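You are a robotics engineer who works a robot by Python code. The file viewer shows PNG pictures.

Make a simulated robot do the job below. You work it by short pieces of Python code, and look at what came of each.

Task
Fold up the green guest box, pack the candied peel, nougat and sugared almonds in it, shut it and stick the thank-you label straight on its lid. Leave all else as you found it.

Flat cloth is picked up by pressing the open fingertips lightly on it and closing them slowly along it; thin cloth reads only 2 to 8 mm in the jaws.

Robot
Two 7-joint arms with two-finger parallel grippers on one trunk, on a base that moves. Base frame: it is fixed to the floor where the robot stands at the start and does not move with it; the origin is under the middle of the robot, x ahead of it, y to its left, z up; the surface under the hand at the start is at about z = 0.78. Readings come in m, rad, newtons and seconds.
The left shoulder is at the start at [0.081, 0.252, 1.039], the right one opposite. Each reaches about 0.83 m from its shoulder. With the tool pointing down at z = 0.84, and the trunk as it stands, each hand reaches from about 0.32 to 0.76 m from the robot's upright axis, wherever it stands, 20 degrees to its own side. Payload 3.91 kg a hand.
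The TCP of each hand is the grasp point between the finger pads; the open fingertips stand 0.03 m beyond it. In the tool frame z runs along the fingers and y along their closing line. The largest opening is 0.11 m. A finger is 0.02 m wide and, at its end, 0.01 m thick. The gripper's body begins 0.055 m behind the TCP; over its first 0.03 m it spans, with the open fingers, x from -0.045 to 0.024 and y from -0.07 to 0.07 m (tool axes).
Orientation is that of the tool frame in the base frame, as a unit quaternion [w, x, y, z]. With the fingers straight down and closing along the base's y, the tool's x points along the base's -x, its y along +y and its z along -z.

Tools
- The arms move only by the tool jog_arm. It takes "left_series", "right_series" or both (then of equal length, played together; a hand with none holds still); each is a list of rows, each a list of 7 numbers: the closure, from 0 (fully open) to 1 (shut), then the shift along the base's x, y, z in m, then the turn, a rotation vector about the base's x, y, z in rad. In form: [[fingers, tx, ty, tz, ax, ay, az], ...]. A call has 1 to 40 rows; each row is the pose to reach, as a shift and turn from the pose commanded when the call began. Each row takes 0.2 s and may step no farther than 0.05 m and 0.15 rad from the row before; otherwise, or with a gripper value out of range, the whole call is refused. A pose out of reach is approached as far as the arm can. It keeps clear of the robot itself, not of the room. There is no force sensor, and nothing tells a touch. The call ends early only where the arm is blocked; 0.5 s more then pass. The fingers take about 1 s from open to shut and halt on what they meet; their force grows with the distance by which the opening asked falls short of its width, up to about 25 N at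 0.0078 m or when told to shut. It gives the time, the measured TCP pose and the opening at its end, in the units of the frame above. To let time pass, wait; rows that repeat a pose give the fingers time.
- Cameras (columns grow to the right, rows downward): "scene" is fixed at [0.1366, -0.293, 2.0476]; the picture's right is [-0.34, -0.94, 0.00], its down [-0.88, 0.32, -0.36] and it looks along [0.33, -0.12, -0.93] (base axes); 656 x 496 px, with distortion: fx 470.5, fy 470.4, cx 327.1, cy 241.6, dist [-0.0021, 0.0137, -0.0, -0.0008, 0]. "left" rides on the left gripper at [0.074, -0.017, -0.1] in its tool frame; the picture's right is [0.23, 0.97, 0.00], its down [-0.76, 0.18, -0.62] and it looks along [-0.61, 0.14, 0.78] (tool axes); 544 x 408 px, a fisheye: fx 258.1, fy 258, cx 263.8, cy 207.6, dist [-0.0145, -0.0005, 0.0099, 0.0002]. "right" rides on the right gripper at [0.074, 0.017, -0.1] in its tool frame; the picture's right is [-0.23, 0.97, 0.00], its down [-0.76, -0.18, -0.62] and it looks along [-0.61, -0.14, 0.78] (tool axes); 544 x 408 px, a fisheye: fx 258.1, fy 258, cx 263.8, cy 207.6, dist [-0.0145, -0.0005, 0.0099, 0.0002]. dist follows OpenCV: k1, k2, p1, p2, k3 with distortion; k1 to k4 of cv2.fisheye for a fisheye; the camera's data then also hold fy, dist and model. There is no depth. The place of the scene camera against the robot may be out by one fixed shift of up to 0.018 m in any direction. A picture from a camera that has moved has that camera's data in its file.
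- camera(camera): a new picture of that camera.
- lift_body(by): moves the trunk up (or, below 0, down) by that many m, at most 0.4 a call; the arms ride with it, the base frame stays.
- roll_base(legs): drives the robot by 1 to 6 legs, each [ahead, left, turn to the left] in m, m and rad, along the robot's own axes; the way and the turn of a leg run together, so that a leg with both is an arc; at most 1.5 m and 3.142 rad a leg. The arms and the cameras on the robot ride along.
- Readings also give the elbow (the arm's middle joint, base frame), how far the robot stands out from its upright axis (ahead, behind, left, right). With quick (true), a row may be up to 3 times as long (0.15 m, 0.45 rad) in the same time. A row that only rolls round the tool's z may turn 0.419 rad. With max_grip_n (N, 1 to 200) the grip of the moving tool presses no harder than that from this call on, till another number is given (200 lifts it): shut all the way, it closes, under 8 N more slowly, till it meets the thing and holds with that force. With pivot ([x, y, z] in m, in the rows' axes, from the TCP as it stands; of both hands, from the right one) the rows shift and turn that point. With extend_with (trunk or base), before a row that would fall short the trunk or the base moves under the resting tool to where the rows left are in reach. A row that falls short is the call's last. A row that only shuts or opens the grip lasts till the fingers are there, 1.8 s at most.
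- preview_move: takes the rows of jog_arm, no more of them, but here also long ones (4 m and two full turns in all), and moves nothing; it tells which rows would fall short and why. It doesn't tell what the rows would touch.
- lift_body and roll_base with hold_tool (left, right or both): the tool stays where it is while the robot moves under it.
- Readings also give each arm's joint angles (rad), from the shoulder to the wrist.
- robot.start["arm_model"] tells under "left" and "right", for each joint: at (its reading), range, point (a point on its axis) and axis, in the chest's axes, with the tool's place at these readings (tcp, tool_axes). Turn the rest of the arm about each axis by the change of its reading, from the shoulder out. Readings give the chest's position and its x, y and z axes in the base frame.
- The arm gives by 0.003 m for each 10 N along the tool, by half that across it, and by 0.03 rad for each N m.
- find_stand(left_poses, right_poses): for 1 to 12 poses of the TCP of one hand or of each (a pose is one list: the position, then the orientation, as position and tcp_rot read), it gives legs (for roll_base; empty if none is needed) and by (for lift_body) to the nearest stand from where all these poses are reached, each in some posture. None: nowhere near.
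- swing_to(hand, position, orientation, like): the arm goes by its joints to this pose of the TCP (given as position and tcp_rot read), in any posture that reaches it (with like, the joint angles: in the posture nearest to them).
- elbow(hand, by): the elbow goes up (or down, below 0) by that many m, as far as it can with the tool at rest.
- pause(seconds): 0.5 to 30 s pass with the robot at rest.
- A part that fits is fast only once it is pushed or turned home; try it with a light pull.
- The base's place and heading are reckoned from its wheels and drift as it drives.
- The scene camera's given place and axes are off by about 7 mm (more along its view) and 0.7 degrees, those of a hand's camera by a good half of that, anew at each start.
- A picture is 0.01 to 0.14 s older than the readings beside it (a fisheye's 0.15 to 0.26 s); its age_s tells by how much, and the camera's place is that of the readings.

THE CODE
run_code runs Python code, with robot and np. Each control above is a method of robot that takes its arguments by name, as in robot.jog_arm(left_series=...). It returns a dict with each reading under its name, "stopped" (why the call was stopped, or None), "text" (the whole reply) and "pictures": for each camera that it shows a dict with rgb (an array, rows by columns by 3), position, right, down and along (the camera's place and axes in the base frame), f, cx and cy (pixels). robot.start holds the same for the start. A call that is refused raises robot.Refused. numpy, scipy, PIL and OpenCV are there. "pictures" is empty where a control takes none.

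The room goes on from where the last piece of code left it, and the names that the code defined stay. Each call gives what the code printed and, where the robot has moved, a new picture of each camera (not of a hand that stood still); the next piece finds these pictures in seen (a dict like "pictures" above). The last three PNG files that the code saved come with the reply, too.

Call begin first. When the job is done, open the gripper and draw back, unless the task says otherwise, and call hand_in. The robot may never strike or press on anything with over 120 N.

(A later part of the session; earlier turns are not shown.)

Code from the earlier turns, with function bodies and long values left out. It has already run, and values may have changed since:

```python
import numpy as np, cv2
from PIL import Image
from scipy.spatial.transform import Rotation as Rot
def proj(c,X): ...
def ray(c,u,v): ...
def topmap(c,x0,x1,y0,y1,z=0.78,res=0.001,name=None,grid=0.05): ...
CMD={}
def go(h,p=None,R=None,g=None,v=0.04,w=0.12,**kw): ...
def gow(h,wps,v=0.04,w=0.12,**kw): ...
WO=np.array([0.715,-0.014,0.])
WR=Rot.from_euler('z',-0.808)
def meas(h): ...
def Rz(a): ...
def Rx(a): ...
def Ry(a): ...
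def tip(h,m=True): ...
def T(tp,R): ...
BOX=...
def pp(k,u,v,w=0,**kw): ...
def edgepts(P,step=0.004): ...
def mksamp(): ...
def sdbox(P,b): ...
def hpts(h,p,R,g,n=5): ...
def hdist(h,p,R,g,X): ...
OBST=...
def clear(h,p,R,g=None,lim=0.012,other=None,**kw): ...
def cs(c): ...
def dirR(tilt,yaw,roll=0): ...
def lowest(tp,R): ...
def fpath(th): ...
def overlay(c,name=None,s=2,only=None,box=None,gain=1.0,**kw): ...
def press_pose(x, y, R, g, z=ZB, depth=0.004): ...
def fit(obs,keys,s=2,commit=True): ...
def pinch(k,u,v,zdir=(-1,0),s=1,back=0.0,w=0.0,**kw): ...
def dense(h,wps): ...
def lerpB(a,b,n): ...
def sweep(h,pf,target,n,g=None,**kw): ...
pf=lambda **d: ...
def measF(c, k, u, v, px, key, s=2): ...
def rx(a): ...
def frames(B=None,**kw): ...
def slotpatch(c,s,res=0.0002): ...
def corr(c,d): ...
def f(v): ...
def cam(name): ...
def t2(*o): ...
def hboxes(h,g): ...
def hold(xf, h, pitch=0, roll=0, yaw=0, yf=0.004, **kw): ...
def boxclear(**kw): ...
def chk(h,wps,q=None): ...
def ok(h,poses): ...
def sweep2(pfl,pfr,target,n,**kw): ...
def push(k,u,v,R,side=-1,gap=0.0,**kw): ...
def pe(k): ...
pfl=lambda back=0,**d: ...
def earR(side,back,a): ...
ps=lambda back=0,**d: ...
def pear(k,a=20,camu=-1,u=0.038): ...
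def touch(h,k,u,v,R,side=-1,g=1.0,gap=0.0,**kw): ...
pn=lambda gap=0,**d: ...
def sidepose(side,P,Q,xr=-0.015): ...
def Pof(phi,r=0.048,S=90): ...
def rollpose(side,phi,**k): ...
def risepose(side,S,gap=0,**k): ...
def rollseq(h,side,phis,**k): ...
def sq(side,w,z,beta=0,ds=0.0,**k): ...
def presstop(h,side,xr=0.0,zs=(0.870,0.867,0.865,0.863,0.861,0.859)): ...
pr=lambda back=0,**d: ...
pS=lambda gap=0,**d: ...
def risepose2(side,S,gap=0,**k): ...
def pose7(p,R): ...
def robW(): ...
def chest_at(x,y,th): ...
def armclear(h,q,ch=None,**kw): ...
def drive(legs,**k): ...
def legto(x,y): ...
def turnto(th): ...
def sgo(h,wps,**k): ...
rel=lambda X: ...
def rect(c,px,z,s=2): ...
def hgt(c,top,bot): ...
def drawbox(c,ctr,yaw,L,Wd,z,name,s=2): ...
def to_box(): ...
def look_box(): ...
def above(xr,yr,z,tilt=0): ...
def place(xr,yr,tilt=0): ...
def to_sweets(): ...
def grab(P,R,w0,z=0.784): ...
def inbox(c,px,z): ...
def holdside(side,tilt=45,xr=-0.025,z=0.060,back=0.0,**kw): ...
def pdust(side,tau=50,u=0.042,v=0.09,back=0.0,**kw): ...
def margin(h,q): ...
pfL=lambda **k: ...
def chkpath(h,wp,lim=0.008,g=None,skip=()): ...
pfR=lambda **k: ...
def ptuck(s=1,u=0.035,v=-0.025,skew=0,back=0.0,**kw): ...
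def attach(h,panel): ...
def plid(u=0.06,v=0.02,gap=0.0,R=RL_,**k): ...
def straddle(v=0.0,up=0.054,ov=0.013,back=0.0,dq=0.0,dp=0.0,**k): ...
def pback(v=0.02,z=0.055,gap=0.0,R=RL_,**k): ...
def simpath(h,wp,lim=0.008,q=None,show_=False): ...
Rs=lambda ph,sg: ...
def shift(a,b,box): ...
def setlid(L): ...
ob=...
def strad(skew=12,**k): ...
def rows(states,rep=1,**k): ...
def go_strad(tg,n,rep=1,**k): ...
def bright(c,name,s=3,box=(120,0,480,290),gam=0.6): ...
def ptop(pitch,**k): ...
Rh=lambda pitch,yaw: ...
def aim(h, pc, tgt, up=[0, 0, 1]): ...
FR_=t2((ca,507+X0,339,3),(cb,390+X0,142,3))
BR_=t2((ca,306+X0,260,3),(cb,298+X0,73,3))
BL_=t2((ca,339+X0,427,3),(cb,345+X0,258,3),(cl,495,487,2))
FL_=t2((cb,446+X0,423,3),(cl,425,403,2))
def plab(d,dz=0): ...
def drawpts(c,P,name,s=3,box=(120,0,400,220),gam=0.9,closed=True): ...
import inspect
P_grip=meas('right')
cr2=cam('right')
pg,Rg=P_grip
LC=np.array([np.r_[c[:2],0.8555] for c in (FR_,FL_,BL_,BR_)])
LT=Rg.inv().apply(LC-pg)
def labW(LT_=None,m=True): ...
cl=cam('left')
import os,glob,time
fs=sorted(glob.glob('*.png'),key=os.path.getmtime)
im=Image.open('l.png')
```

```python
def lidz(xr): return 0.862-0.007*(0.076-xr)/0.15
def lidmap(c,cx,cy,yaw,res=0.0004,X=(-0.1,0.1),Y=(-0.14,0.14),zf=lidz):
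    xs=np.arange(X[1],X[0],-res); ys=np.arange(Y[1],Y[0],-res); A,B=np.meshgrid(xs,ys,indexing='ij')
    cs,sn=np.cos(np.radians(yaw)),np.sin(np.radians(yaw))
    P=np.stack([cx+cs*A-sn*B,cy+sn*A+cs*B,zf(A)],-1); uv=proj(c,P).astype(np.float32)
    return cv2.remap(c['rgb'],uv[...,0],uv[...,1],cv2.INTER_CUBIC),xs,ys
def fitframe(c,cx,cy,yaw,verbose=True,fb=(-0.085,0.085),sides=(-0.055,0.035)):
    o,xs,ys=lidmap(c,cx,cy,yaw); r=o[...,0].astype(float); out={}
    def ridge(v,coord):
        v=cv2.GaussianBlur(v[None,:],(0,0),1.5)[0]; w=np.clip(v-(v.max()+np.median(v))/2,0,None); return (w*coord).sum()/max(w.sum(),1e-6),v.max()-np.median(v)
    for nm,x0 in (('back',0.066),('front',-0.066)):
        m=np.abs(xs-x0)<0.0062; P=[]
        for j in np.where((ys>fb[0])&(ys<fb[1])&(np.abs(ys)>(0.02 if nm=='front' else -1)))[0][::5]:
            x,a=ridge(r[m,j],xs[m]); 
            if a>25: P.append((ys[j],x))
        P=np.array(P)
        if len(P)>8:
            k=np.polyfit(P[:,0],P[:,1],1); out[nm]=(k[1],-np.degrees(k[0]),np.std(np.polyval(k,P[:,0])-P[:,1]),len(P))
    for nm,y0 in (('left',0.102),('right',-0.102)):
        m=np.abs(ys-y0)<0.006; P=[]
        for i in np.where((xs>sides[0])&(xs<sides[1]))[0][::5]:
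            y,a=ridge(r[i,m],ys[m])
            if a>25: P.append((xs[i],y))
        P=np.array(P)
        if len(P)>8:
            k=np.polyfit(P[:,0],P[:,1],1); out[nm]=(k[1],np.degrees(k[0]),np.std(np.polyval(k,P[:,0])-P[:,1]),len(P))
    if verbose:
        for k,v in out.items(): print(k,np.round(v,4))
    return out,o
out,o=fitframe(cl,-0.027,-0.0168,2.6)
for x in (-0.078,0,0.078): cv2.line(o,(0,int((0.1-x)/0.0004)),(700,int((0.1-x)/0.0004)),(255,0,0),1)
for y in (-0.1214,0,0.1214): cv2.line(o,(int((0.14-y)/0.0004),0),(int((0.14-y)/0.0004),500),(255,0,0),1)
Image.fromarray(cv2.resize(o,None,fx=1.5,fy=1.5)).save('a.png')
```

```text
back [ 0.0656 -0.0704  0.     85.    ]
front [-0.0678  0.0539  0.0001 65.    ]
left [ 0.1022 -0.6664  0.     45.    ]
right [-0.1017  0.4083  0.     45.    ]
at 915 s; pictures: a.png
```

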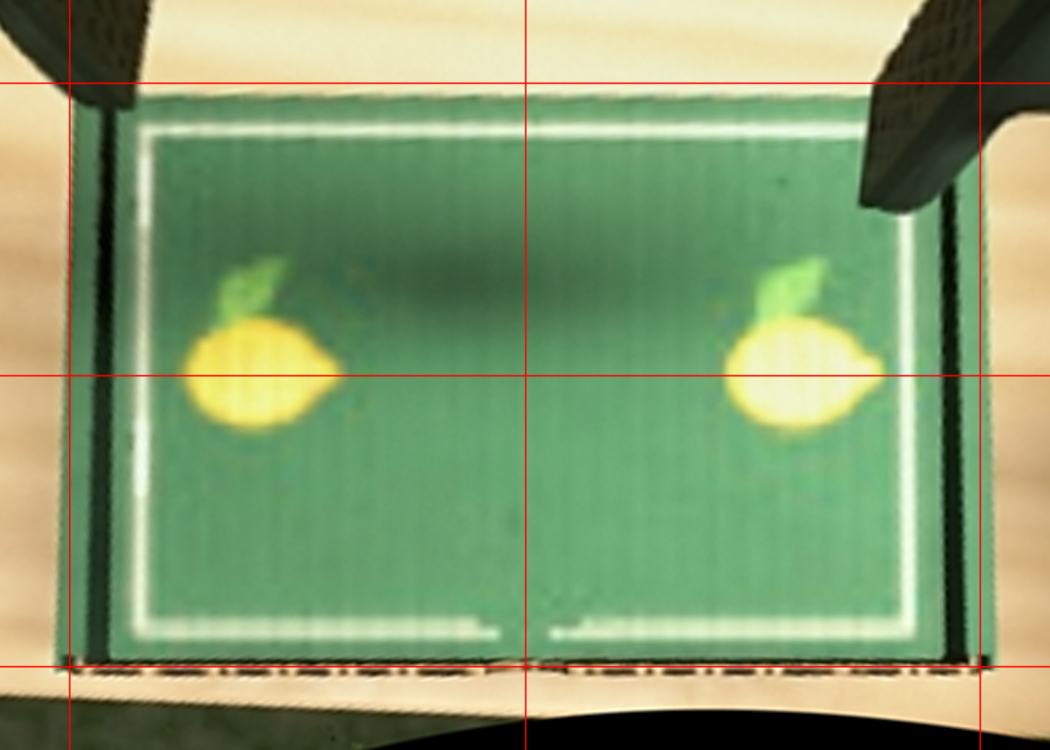

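```python
BOX.update(x=-0.028,y=-0.0166,yaw=2.55)
def b2w(xr,yr,z): return np.r_[np.array([BOX['x'],BOX['y']])+Rz(BOX['yaw']).apply([xr,yr,0])[:2],z]
def w2b(P): P=np.atleast_2d(P); return np.c_[Rz(-BOX['yaw']).apply(P-[BOX['x'],BOX['y'],0])[:,:2],P[:,2]]
# label frame in tool
def labframe(LT):
    c=LT.mean(0); ex=(LT[2]+LT[3]-LT[0]-LT[1]); ex/=np.linalg.norm(ex); ey=(LT[1]+LT[2]-LT[0]-LT[3]); ey-=ex*(ey@ex); ey/=np.linalg.norm(ey)
    return c,Rot.from_matrix(np.c_[ex,ey,np.cross(ex,ey)])
try: Rot
except NameError:
    from scipy.spatial.transform import Rotation as Rot
LCt,LRt=labframe(LT); LL=0.1145
def pplace(zrear,pitch=7,dx=0,dy=0,dyaw=0,roll=0):
    RL=Rz(BOX['yaw']+dyaw)*Ry(pitch)*Rx(roll); rear=b2w(LL/2+dx,-0.0194+dy,zrear)
    c=rear-RL.apply([LL/2,0,0]); R=RL*LRt.inv(); return c-R.apply(LCt),R
p,R=pplace(0.861); print(p,p+R.apply([0,0,0.03]),R.as_matrix().round(3))
p1,R1=pplace(0.895,4)
wp=[((-0.06,-0.24,0.915),CMD['right'][1],None),((p1[0],-0.15,0.912),R1,None),(p1,R1,None),(p,R,None)]
simpath('right',wp,lim=0.004)
print(ok('right',[(np.array(a),b) for a,b,_ in wp]))
```

```text
[-0.095  -0.0456  0.8764] [-0.0659 -0.0389  0.8731] [[ 0.22  -0.111  0.969]
 [-0.975 -0.001  0.221]
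 [-0.023 -0.994 -0.109]]
Traceback (most recent call last):
  File "code204", line 18, in <module>
    simpath('right',wp,lim=0.004)
    ~~~~~~~^^^^^^^^^^^^^^^^^^^^^^
  File "code172", line 4, in simpath
    q,e,an,pts=ik(h,a,b,q,mid=0.003); m=margin(h,q); worst=min(worst,m)
               ~~^^^^^^^^^^^^^^^^^^^
  File "code11", line 19, in ik
    lo,hi=np.array(AM[h]['range']).T; lo=lo+0.03; hi=hi-0.03; Rm=R.as_matrix(); ch=ch or chest()
                                                                                         ~~~~~^^
  File "code11", line 5, in chest
    return b2w(ST['chest position']), WR.inv().as_matrix()@np.array(ST['chest axes']).T
           ~~~^^^^^^^^^^^^^^^^^^^^^^
TypeError: b2w() missing 2 required positional arguments: 'yr' and 'z'
at 915 s; pictures: none, as the robot has not moved
```

```python
def b2w(p): return WR.inv().apply(np.array(p)-WO)
def w2b(p): return WR.apply(np.array(p))+WO
def fromBox(xr,yr,z): return np.r_[np.array([BOX['x'],BOX['y']])+Rz(BOX['yaw']).apply([xr,yr,0])[:2],z]
def toBox(P): P=np.atleast_2d(P); return np.c_[Rz(-BOX['yaw']).apply(P-[BOX['x'],BOX['y'],0])[:,:2],P[:,2]]
def pplace(zrear,pitch=7,dx=0,dy=0,dyaw=0,roll=0):
    RL=Rz(BOX['yaw']+dyaw)*Ry(pitch)*Rx(roll); rear=fromBox(LL/2+dx,-0.0194+dy,zrear)
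    c=rear-RL.apply([LL/2,0,0]); R=RL*LRt.inv(); return c-R.apply(LCt),R
print(meas('right')[0],meas('left')[0],CMD['right'][0])
p,R=pplace(0.861); p1,R1=pplace(0.895,4)
wp=[((-0.06,-0.24,0.915),CMD['right'][1],None),((p1[0],-0.15,0.912),R1,None),(p1,R1,None),(p,R,None)]
simpath('right',wp,lim=0.004)
print(ok('right',[(np.array(a),b) for a,b,_ in wp]))
```

```text
[ 0.0342 -0.2628  0.9079] [-0.0101 -0.0153  0.9857] [ 0.0348 -0.2624  0.9077]
[-0.095 -0.046  0.876] [ 0.67  0.33 -1.07  2.09 -0.88 -1.03 -0.41] 0.0 {'F': (2.2, 'root+')}
worst joint margin 0.2
True
at 915 s; pictures: scene
```

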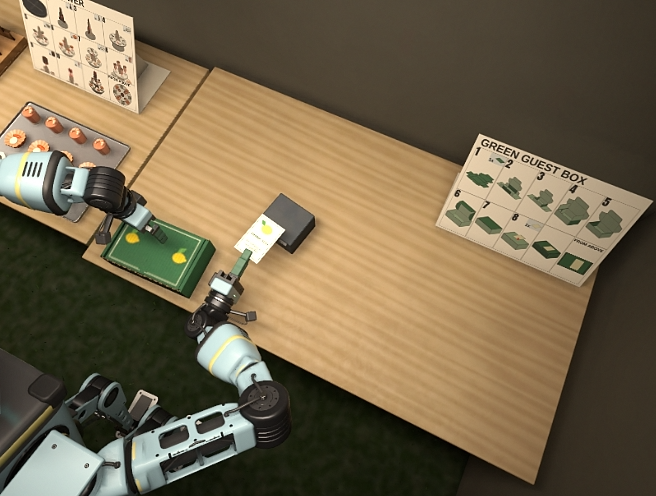

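```python
gow('right',wp[:3],v=0.025,w=0.08)
robot.pause(seconds=0.5)
cl=cam('left'); cr=cam('right')
drawpts(cl,[labW()],'a.png',s=4,box=(120,0,420,200),gam=1.3)
overlay(cr,'b.png',2,only=['F','lid'])
print(toBox(labW()).round(4))
```

```text
right at [-0.0971 -0.0453  0.9014] err mm [-1.4  0.4 -2.4] ang [0.003 0.004 0.003] open 0.0
[[-0.0579 -0.0573  0.9004]
 [-0.0585  0.0194  0.9007]
 [ 0.0553  0.0197  0.8922]
 [ 0.0557 -0.0569  0.892 ]]
at 918 s; pictures: scene, right, a.png, b.png
```

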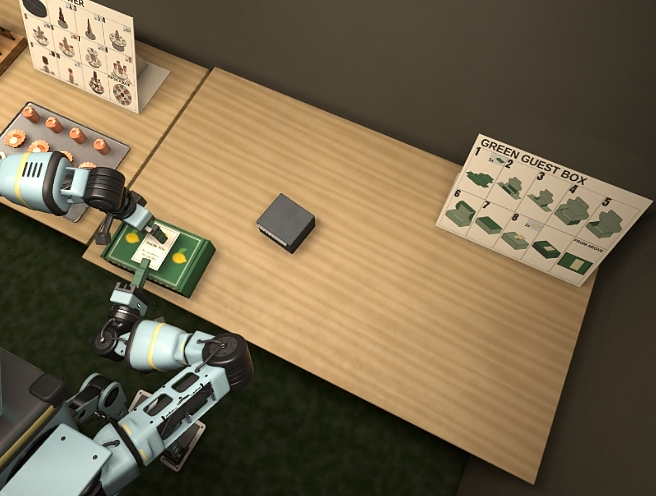

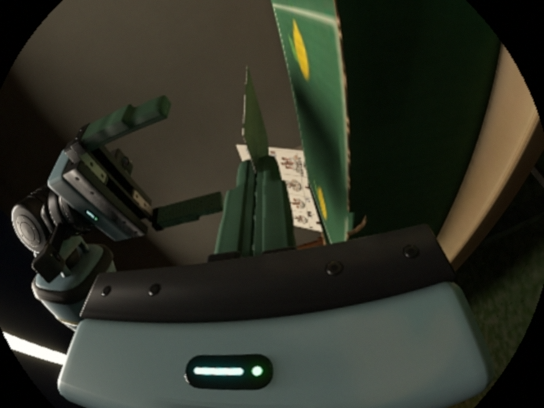

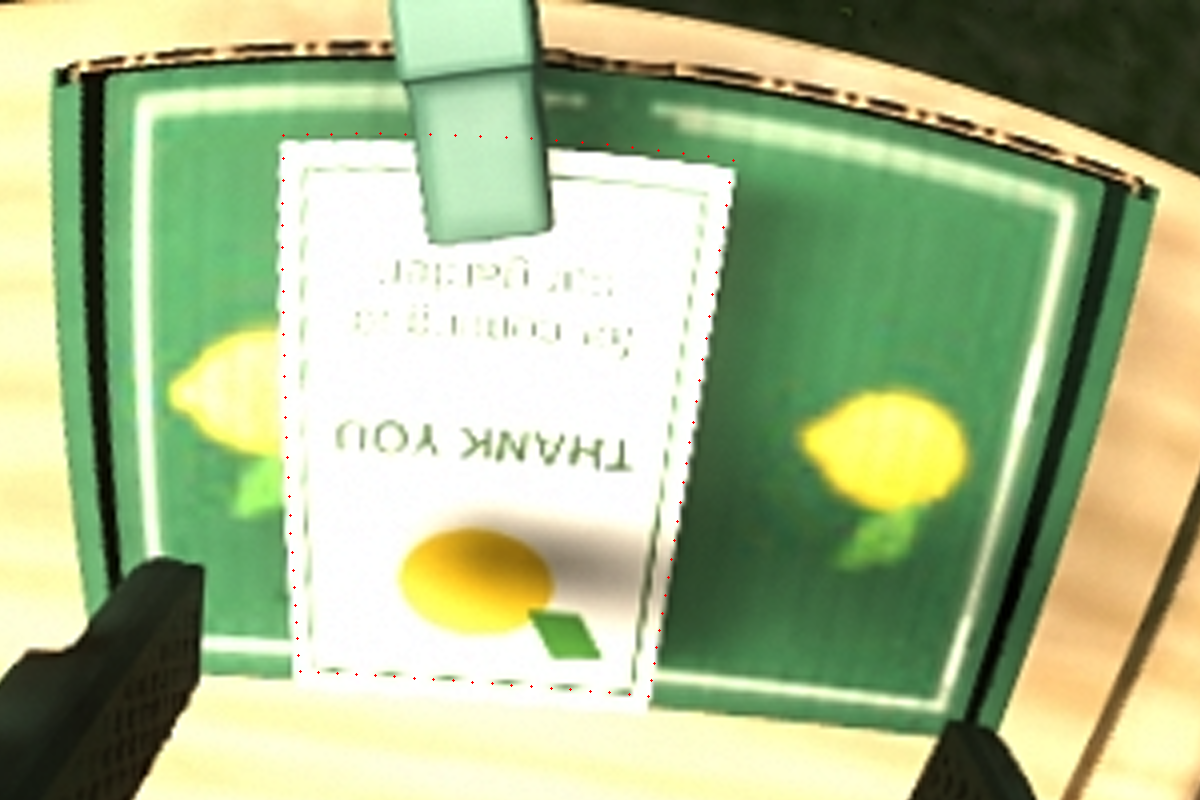

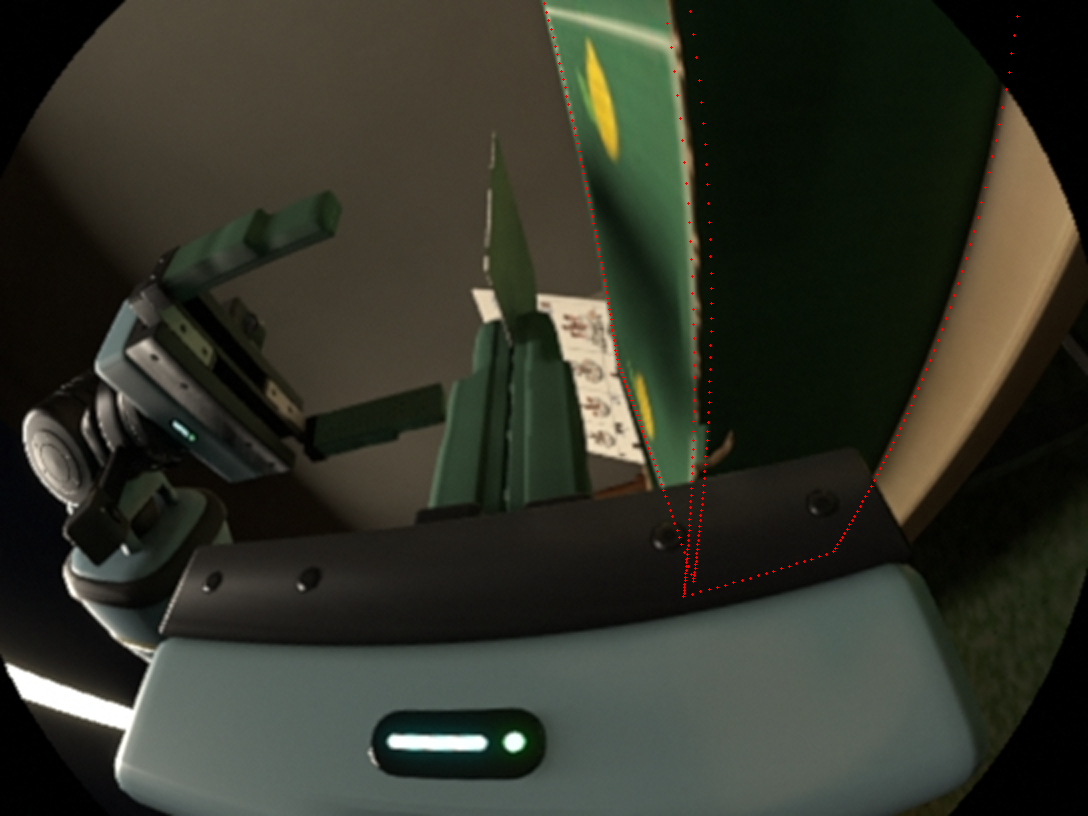

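```python
def fitlabel(c,zf,cx=None,cy=None,yaw=None,xc=0,yc=-0.0194,name=None,rearcols=(-0.033,0.033),frontcols=None,rows=(-0.05,0.05)):
    cx=BOX['x'] if cx is None else cx; cy=BOX['y'] if cy is None else cy; yaw=BOX['yaw'] if yaw is None else yaw
    o,xs,ys=lidmap(c,cx,cy,yaw,res=0.0002,X=(-0.085,0.085),Y=(-0.085,0.05),zf=zf)
    b=o[...,2].astype(float); res={}
    def edge(v,co,inside_first):
        if not inside_first: v=v[::-1]; co=co[::-1]
        hi=np.median(v[:12]); lo=np.median(v[-8:])
        if hi-lo<40: return None
        th=(hi+lo)/2; k=np.where(v[6:]<th)[0]
        if not len(k): return None
        k=k[0]+6; f=(v[k-1]-th)/(v[k-1]-v[k]+1e-9); return co[k-1]+f*(co[k]-co[k-1])
    def lf(P):
        P=np.array(P); k=np.polyfit(P[:,0],P[:,1],1)
        for _ in range(3):
            r=np.polyval(k,P[:,0])-P[:,1]; m=np.abs(r)<max(2*np.std(r),2e-4); P=P[m]; k=np.polyfit(P[:,0],P[:,1],1)
        return k,len(P)
    for nm,y0,sg in (('left',yc+0.0385,1),('right',yc-0.0385,-1)):
        m=((ys-y0)*sg>-0.003)&((ys-y0)*sg<0.006); P=[]
        for i in np.where((xs>xc+rows[0])&(xs<xc+rows[1]))[0][::5]:
            e=edge(b[i,m],ys[m],sg<0)
            if e is not None: P.append((xs[i],e))
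        if len(P)>8: k,n=lf(P); res[nm]=(k[1],np.degrees(k[0]),n)
    for nm,x0,sg,cols in (('rear',xc+0.058,1,rearcols),('front',xc-0.058,-1,frontcols or (-0.034,0.034))):
        m=((xs-x0)*sg>-0.003)&((xs-x0)*sg<0.006); P=[]
        for j in np.where((ys>yc+cols[0])&(ys<yc+cols[1]))[0][::5]:
            e=edge(b[m,j],xs[m],sg<0)
            if e is not None: P.append((ys[j]-yc,e))
        if len(P)>8: k,n=lf(P); res[nm]=(k[1],-np.degrees(k[0]),n)
    for k,v in res.items(): print(k,np.round(v,4))
    if name:
        o=o.copy()
        for x in (-0.0575,0.0575): r=int((0.085-x)/0.0002); o[r,::4]=(255,0,0)
        for y in (-0.0194-0.0384,-0.0194+0.0384): r=int((0.05-y)/0.0002); o[::4,r]=(255,0,0)
        Image.fromarray(o).save(name)
    return res
def labplane():
    B=toBox(labW()); k=np.polyfit(B[:,0],B[:,2],1); return lambda x:np.polyval(k,x)
r=fitlabel(cl,labplane(),xc=0.001,name='a.png')
_=fitframe(cl,BOX['x'],BOX['y'],BOX['yaw'],fb=(0.04,0.085))
```

```text
left [ 0.0201 -0.1168 94.    ]
right [-0.0581 -0.1624 92.    ]
front [-0.0567 -0.0413 45.    ]
back [ 0.067  -0.2581  0.     23.    ]
front [-0.0669 -0.2041  0.     23.    ]
left [ 0.1027 -0.8057  0.     45.    ]
right [-0.1018  0.0771  0.     45.    ]
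at 918 s; pictures: a.png
```

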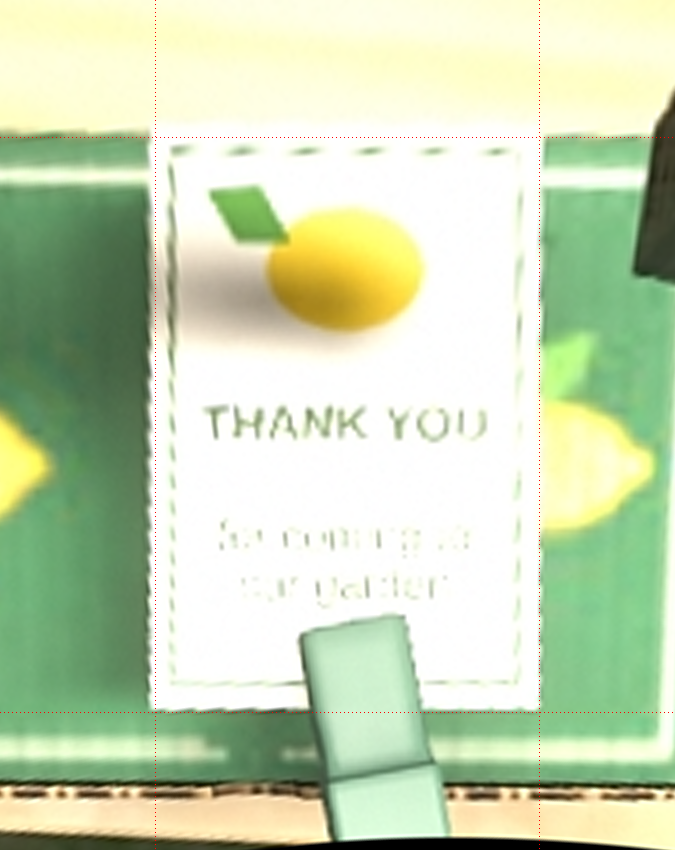

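```python
RLp=dirR(8,BOX['yaw'])
def pleft(xr,yr,z,R=None):
    R=RLp if R is None else R; return T(fromBox(xr,yr,z),R),R
pL,RL_=pleft(0.058,-0.0194,0.93)
simpath('left',[(pL,RL_,1.0),(*pleft(0.058,-0.0194,0.862),1.0)],lim=0.003)
sgo('left',[(pL,RL_,1.0)],v=0.03)
DX=-0.002
p,R=pplace(0.873,7,dx=DX,dyaw=-0.1)
go('right',p,R,v=0.012,w=0.04)
robot.pause(seconds=0.5)
cl=cam('left'); cr=cam('right')
print(toBox(labW()).round(4))
drawpts(cl,[labW()],'a.png',s=3,box=(80,0,460,260),gam=1.3)
drawpts(cr,[labW()],'b.png',s=5,box=(180,20,360,240),gam=0.7)
```

```text
[ 0.027 -0.034  0.892] [ 1.96  0.12 -1.66  1.27  1.4  -1.41  1.23] 0.0 {'lid': (0.2, 'tip+')}
worst joint margin 0.52
left at [ 0.0267 -0.0329  0.9608] err mm [0.1 0.7 1.1] ang [ 0.005 -0.003  0.004] open 0.0
right at [-0.0976 -0.0456  0.8871] err mm [-0.5 -0.2 -1.3] ang [-0.004 -0.003  0.005] open 0.0
[[-0.0584 -0.0576  0.8857]
 [-0.059   0.019   0.8855]
 [ 0.0543  0.0193  0.8719]
 [ 0.0546 -0.0573  0.8722]]
at 921 s; pictures: scene, right, left, a.png, b.png
```

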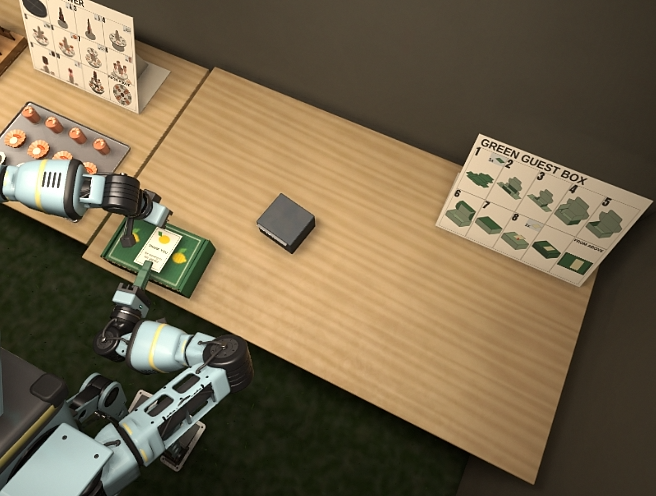

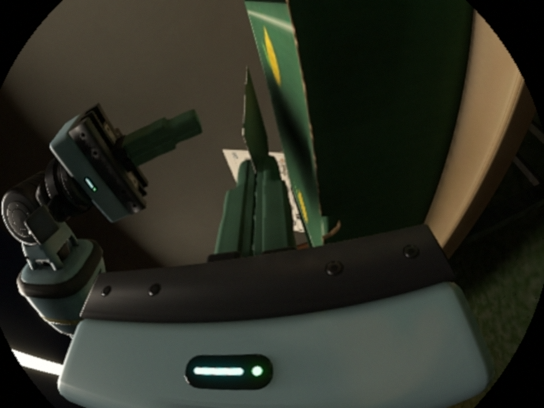

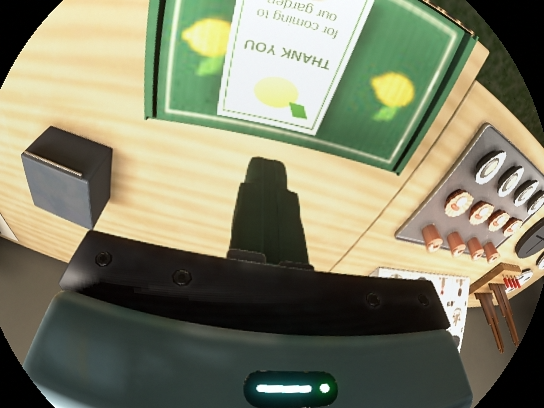

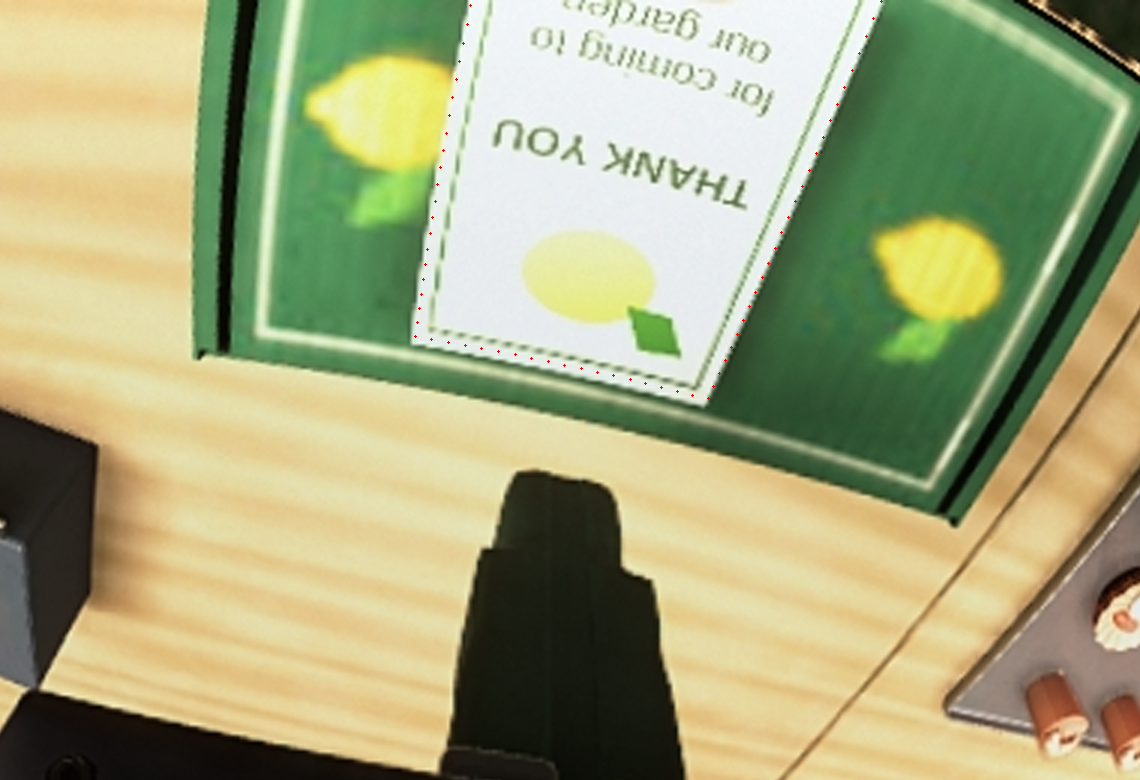

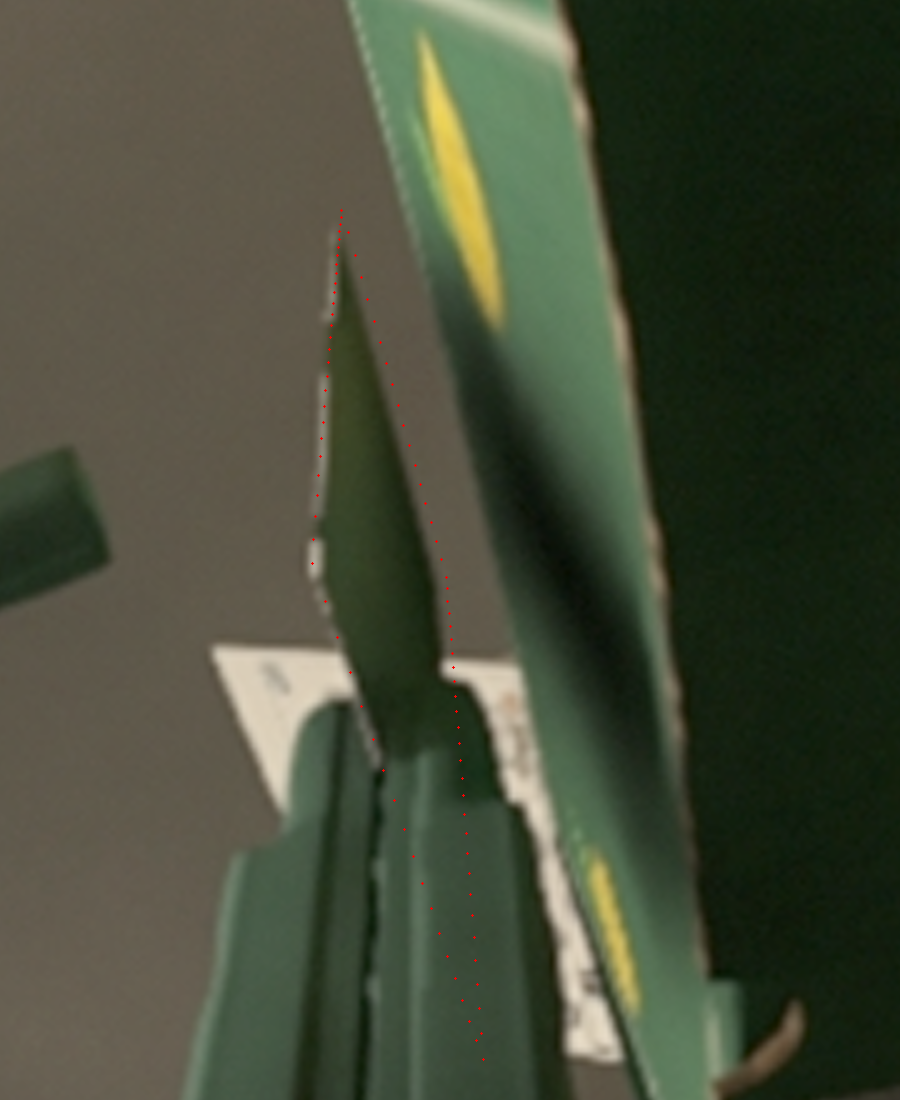

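```python
r=fitlabel(cl,labplane(),xc=0.0,name='a.png',rows=(-0.025,0.05))
_=fitframe(cl,BOX['x'],BOX['y'],BOX['yaw'],fb=(0.04,0.085),sides=(-0.02,0.055))
def tri(obs):
    A=np.zeros((3,3)); b=np.zeros(3); L=[]
    for c,px in obs:
        o,d=ray(c,px); d=d/np.linalg.norm(d); M=np.eye(3)-np.outer(d,d); A+=M; b+=M@o; L.append((o,M))
    P=np.linalg.solve(A,b); return P,[round(np.linalg.norm(M@(P-o))*1000,1) for o,M in L]
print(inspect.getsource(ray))
f=lambda px,s,o:(np.array(px)+.5)/s-.5+o
for a,b in (((412,343),(336,222)),((710,405),(440,600))):
    P,e=tri([(cl,f(a,3,(80,0))),(cr,f(b,5,(180,20)))]); print(toBox(P).round(4),e)
# lid rear edge and front wall top in right cam
for px in ((352,0),(430,280),(520,640),(600,950)):
    o,d=ray(cr,f(px,5,(180,20))); ob=toBox(o)[0]; db=toBox(o+d)[0]-ob; print('lid rear',(ob+db*(0.076-ob[0])/db[0]).round(4))
for px in ((562,10),(620,320),(655,540),(690,850)):
    o,d=ray(cr,f(px,5,(180,20))); ob=toBox(o)[0]; db=toBox(o+d)[0]-ob; print('front top',(ob+db*(-0.078-ob[0])/db[0]).round(4))
print(ob)
```

```text
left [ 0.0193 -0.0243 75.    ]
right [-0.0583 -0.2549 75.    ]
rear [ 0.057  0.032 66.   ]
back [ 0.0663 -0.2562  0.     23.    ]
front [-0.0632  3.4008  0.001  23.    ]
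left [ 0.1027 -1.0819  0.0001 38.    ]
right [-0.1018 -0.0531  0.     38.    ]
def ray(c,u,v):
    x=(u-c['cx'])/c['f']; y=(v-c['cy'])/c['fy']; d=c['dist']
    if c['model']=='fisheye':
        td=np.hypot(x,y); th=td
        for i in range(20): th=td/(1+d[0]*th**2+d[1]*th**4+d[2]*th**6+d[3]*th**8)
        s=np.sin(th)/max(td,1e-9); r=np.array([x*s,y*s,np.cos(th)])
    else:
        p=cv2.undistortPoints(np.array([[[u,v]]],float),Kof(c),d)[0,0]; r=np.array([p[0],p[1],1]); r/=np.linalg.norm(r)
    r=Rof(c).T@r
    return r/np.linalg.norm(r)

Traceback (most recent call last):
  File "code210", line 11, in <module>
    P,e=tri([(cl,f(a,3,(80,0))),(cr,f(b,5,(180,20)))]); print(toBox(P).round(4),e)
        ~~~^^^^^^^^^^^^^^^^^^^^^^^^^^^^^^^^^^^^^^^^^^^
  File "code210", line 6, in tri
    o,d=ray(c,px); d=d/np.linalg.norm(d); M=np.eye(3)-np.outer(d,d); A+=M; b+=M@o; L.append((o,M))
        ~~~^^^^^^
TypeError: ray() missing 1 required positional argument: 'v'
at 921 s; pictures: a.png
```

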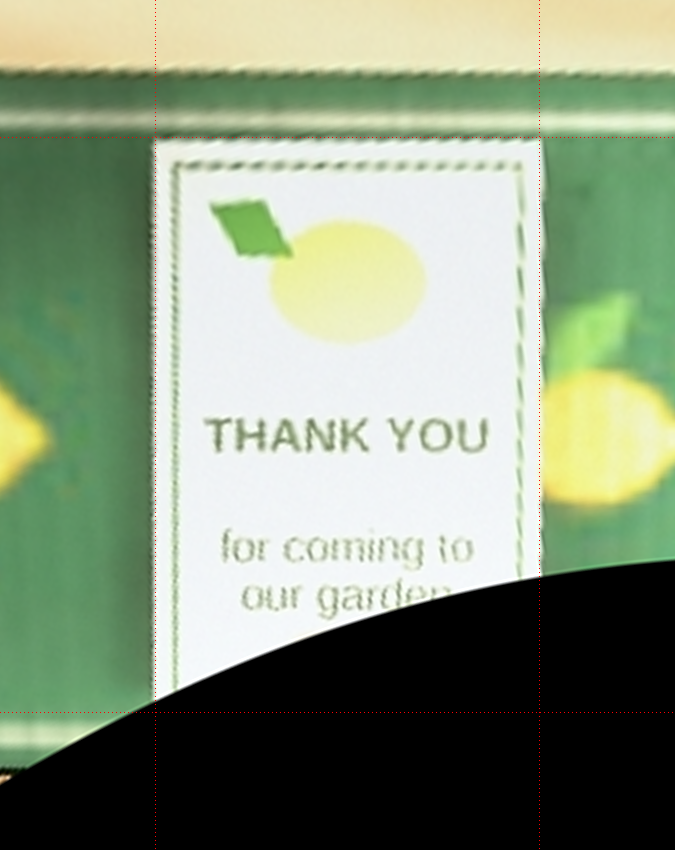

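```python
def oray(c,px): return np.array(c['position']),ray(c,*px)
def tri2(obs):
    A=np.zeros((3,3)); b=np.zeros(3); L=[]
    for c,px in obs:
        o,d=oray(c,px); M=np.eye(3)-np.outer(d,d); A+=M; b+=M@o; L.append((o,M))
    P=np.linalg.solve(A,b); return P,[round(np.linalg.norm(M@(P-o))*1000,1) for o,M in L]
unz=lambda px,s,o:(np.array(px)+.5)/s-.5+o
print(cr['position'],meas('right')[0])
for a,b in (((412,343),(336,222)),((710,405),(440,600))):
    P,e=tri2([(cl,unz(a,3,(80,0))),(cr,unz(b,5,(180,20)))]); print(toBox(P).round(4),e)
def onxr(c,px,x):
    o,d=oray(c,px); ob=toBox(o)[0]; db=toBox(o+d)[0]-ob; return ob+db*(x-ob[0])/db[0]
for px in ((352,0),(430,280),(520,640),(600,950)): print('lid rear',onxr(cr,unz(px,5,(180,20)),0.076).round(4))
for px in ((562,10),(620,320),(655,540),(690,850)): print('front top',onxr(cr,unz(px,5,(180,20)),-0.078).round(4))
for px in ((423,30),(500,330),(592,850),(636,1010)): print('lemon',onxr(cr,unz(px,5,(180,20)),0.0).round(4))
for px in ((345,250),(385,385),(435,570)): print('label rear',onxr(cr,unz(px,5,(180,20)),0.057).round(4))
print(toBox(cr['position']))
```

```text
[-0.1814 -0.1396  0.877 ] [-0.0976 -0.0456  0.8871]
[[ 0.0554 -0.0565  0.8739]] [np.float64(1.2), np.float64(1.2)]
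[[0.0538 0.0215 0.8741]] [np.float64(2.0), np.float64(2.0)]
lid rear [ 0.076  -0.0898  0.8599]
lid rear [ 0.076  -0.0332  0.8594]
lid rear [0.076  0.0545 0.8589]
lid rear [0.076  0.1658 0.8553]
front top [-0.078  -0.1035  0.8591]
front top [-0.078  -0.0815  0.8592]
front top [-0.078  -0.0633  0.8592]
front top [-0.078  -0.0296  0.8595]
lemon [ 0.     -0.0925  0.8584]
lemon [ 0.     -0.0507  0.8579]
lemon [0.     0.0474 0.8603]
lemon [0.     0.0962 0.8573]
label rear [ 0.057  -0.0494  0.8734]
label rear [ 0.057  -0.0224  0.8732]
label rear [0.057  0.0188 0.8735]
[[-0.1587 -0.116   0.877 ]]
at 921 s; pictures: none, as the robot has not moved
```

```python
PIT=8.5
p,R=pplace(0.8625,PIT,dx=DX+0.0005,dy=0.0004,dyaw=-0.25)
go('right',p,R,v=0.006,w=0.02)
go('left',*pleft(0.058,-0.0194,0.88),v=0.02)
robot.pause(seconds=0.5)
cl=cam('left'); cr=cam('right')
print(toBox(labW()).round(4), toBox(tip('left')).round(4))
drawpts(cl,[labW()],'a.png',s=3,box=(80,0,460,260),gam=1.3)
drawpts(cr,[labW()],'b.png',s=5,box=(180,20,360,240),gam=0.7)
```

```text
right at [-0.097  -0.0446  0.8803] err mm [-0.8  0.1 -0.9] ang [0.001 0.002 0.003] open 0.0
left at [ 0.027  -0.0348  0.9085] err mm [ 0.3 -1.2 -1.2] ang [ 0.003 -0.003  0.003] open 0.0
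[[-0.058  -0.0566  0.8789]
 [-0.0581  0.02    0.8789]
 [ 0.0547  0.0196  0.8619]
 [ 0.0546 -0.057   0.8619]] [[ 0.0584 -0.0205  0.8788]]
at 923 s; pictures: scene, right, left, a.png, b.png
```

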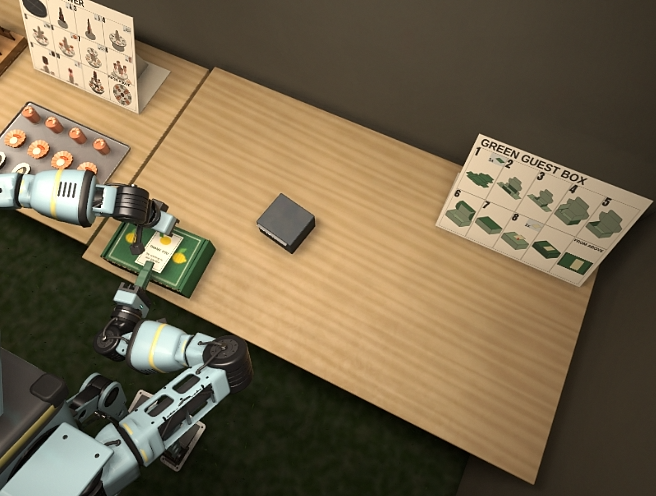

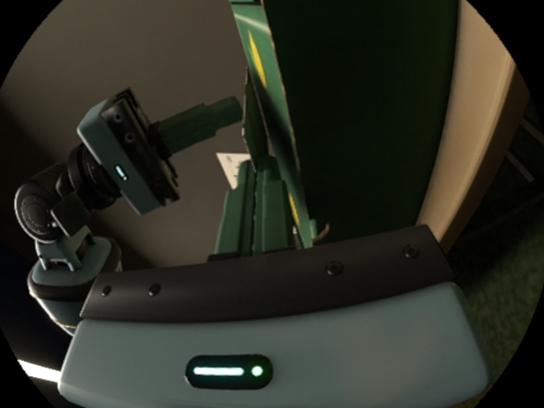

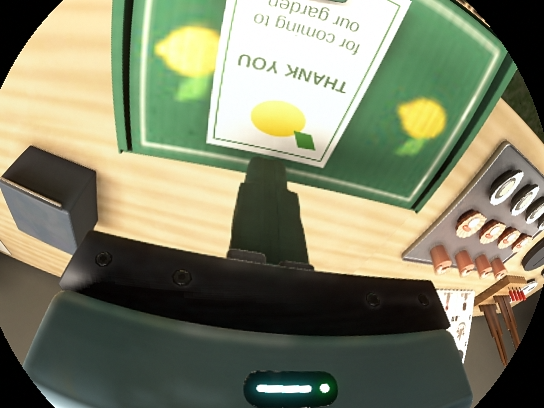

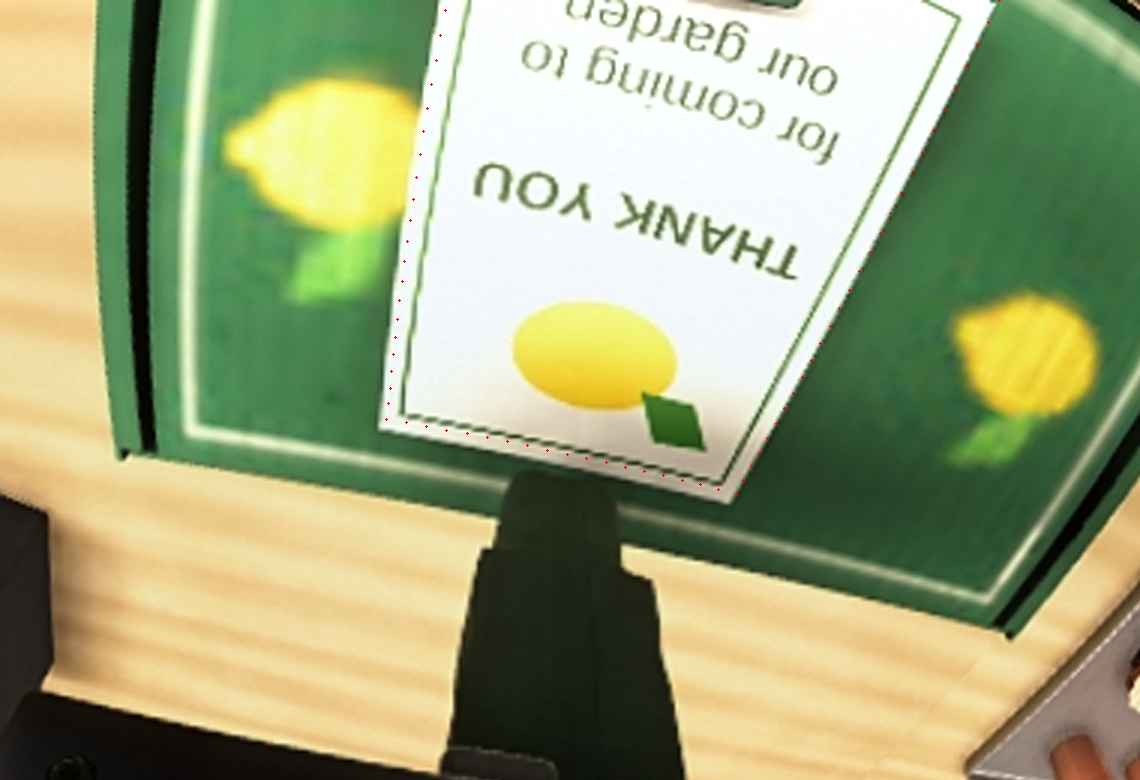

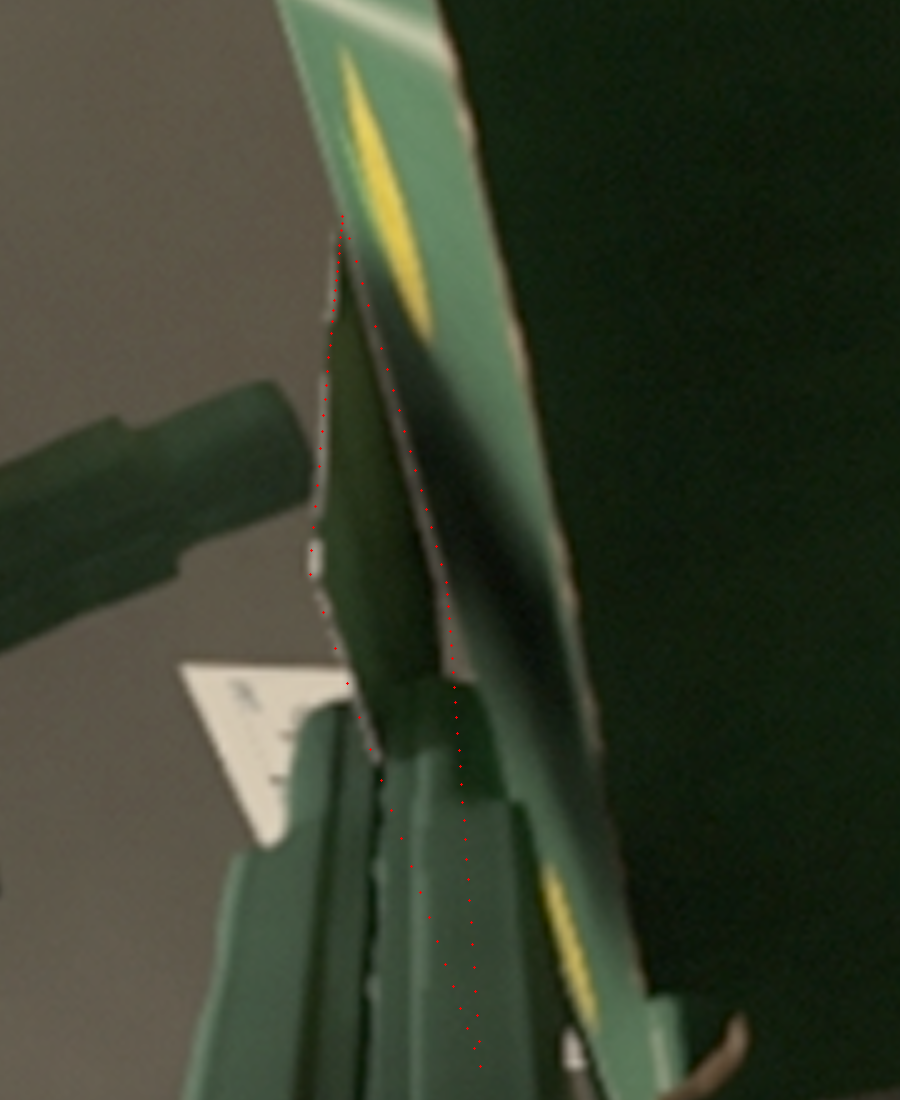

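```python
lp=labplane()
def lidz2(xr): return 0.8595-0.004*(0.076-xr)/0.15
for px in ((280,0),(372,280),(470,640)): print('lid rear',onxr(cr,unz(px,5,(180,20)),0.076).round(4))
for px in ((345,250),(385,385),(435,570)): print('label rear',onxr(cr,unz(px,5,(180,20)),0.057).round(4))
for px in ((440,10),(517,320),(560,540),(625,850)): print('front top',onxr(cr,unz(px,5,(180,20)),-0.078).round(4))
_lm=lidmap
def fitframe2(c,zf,**k):
    global lidmap
    lidmap=lambda c,cx,cy,yaw:_lm(c,cx,cy,yaw,zf=zf)
    try: return fitframe(c,BOX['x'],BOX['y'],BOX['yaw'],**k)
    finally: lidmap=_lm
r=fitlabel(cl,lambda x:lp(x)+0.0012,xc=0.0,name='a.png',rows=(-0.025,0.05))
_=fitframe2(cl,lidz2,fb=(-0.095,0.095),sides=(-0.0,0.06))
print(toBox(cl['position']))
```

```text
lid rear [ 0.076  -0.0939  0.8605]
lid rear [ 0.076 -0.037  0.859]
lid rear [0.076  0.0496 0.8591]
label rear [ 0.057  -0.0501  0.863 ]
label rear [ 0.057  -0.0232  0.8629]
label rear [0.057  0.0178 0.8633]
front top [-0.078  -0.1048  0.8593]
front top [-0.078  -0.083   0.8591]
front top [-0.078  -0.0652  0.8594]
front top [-0.078  -0.0319  0.8588]
left [ 0.0191 -0.1412 75.    ]
right [-0.0578 -0.3906 73.    ]
rear [ 0.0571 -0.2932 65.    ]
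back [ 0.068  -0.1694  0.0001 83.    ]
front [-0.0618  4.394   0.0017 35.    ]
left [ 0.1037 -0.2778  0.     30.    ]
right [-0.1028 -0.3363  0.     30.    ]
[[-0.0336 -0.0379  0.9977]]
at 923 s; pictures: a.png
```

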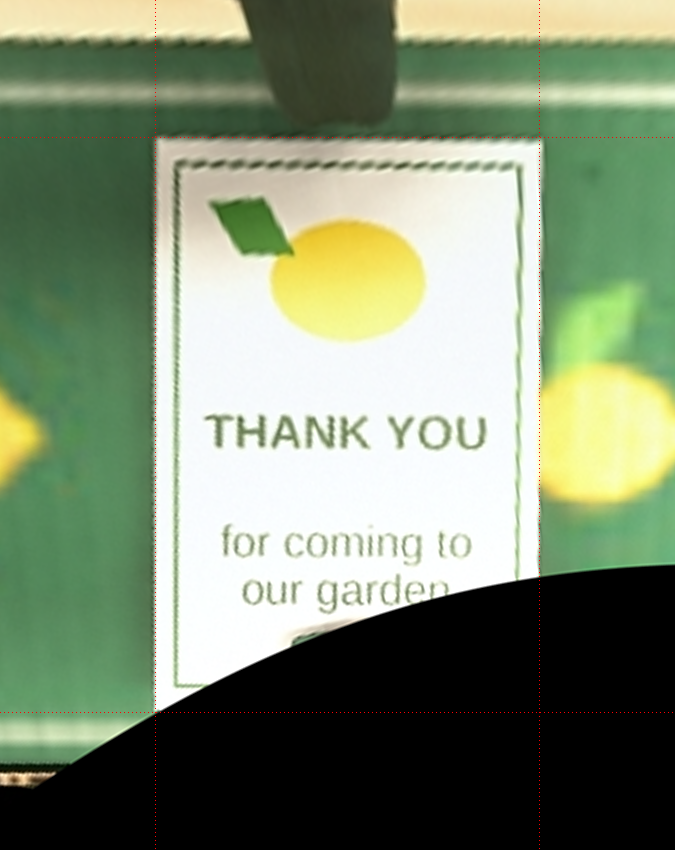

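```python
for px,x in (((280,388),0.058),((300,430),0.058),((312,480),0.05)): print('left tip',onxr(cr,unz(px,5,(180,20)),x).round(4))
p,R=pplace(0.8590,PIT,dx=DX+0.0012,dy=0.0006,dyaw=-0.25)
go('right',p,R,v=0.003,w=0.02)
go('left',*pleft(0.057,-0.0190,0.868),v=0.01)
robot.pause(seconds=0.5)
cl=cam('left'); cr=cam('right')
print(toBox(labW()).round(4), toBox(tip('left')).round(4))
drawpts(cl,[labW()],'a.png',s=3,box=(80,0,460,260),gam=1.3)
drawpts(cr,[labW()],'b.png',s=5,box=(180,20,360,240),gam=0.7)
```

```text
left tip [ 0.058  -0.0282  0.8807]
left tip [ 0.058  -0.019   0.8797]
left tip [ 0.05   -0.0124  0.8802]
right at [-0.096  -0.0439  0.8778] err mm [-0.6  0.6  0.1] ang [ 0.002 -0.002  0.001] open 0.0
left at [ 0.0238 -0.0343  0.8975] err mm [-1.8 -1.  -0.2] ang [ 0.003 -0.003  0.003] open 0.0
[[-0.057  -0.056   0.8758]
 [-0.0571  0.0207  0.8759]
 [ 0.0558  0.0203  0.8596]
 [ 0.0557 -0.0563  0.8596]] [[ 0.0553 -0.0198  0.8678]]
at 925 s; pictures: scene, left, a.png, b.png
```

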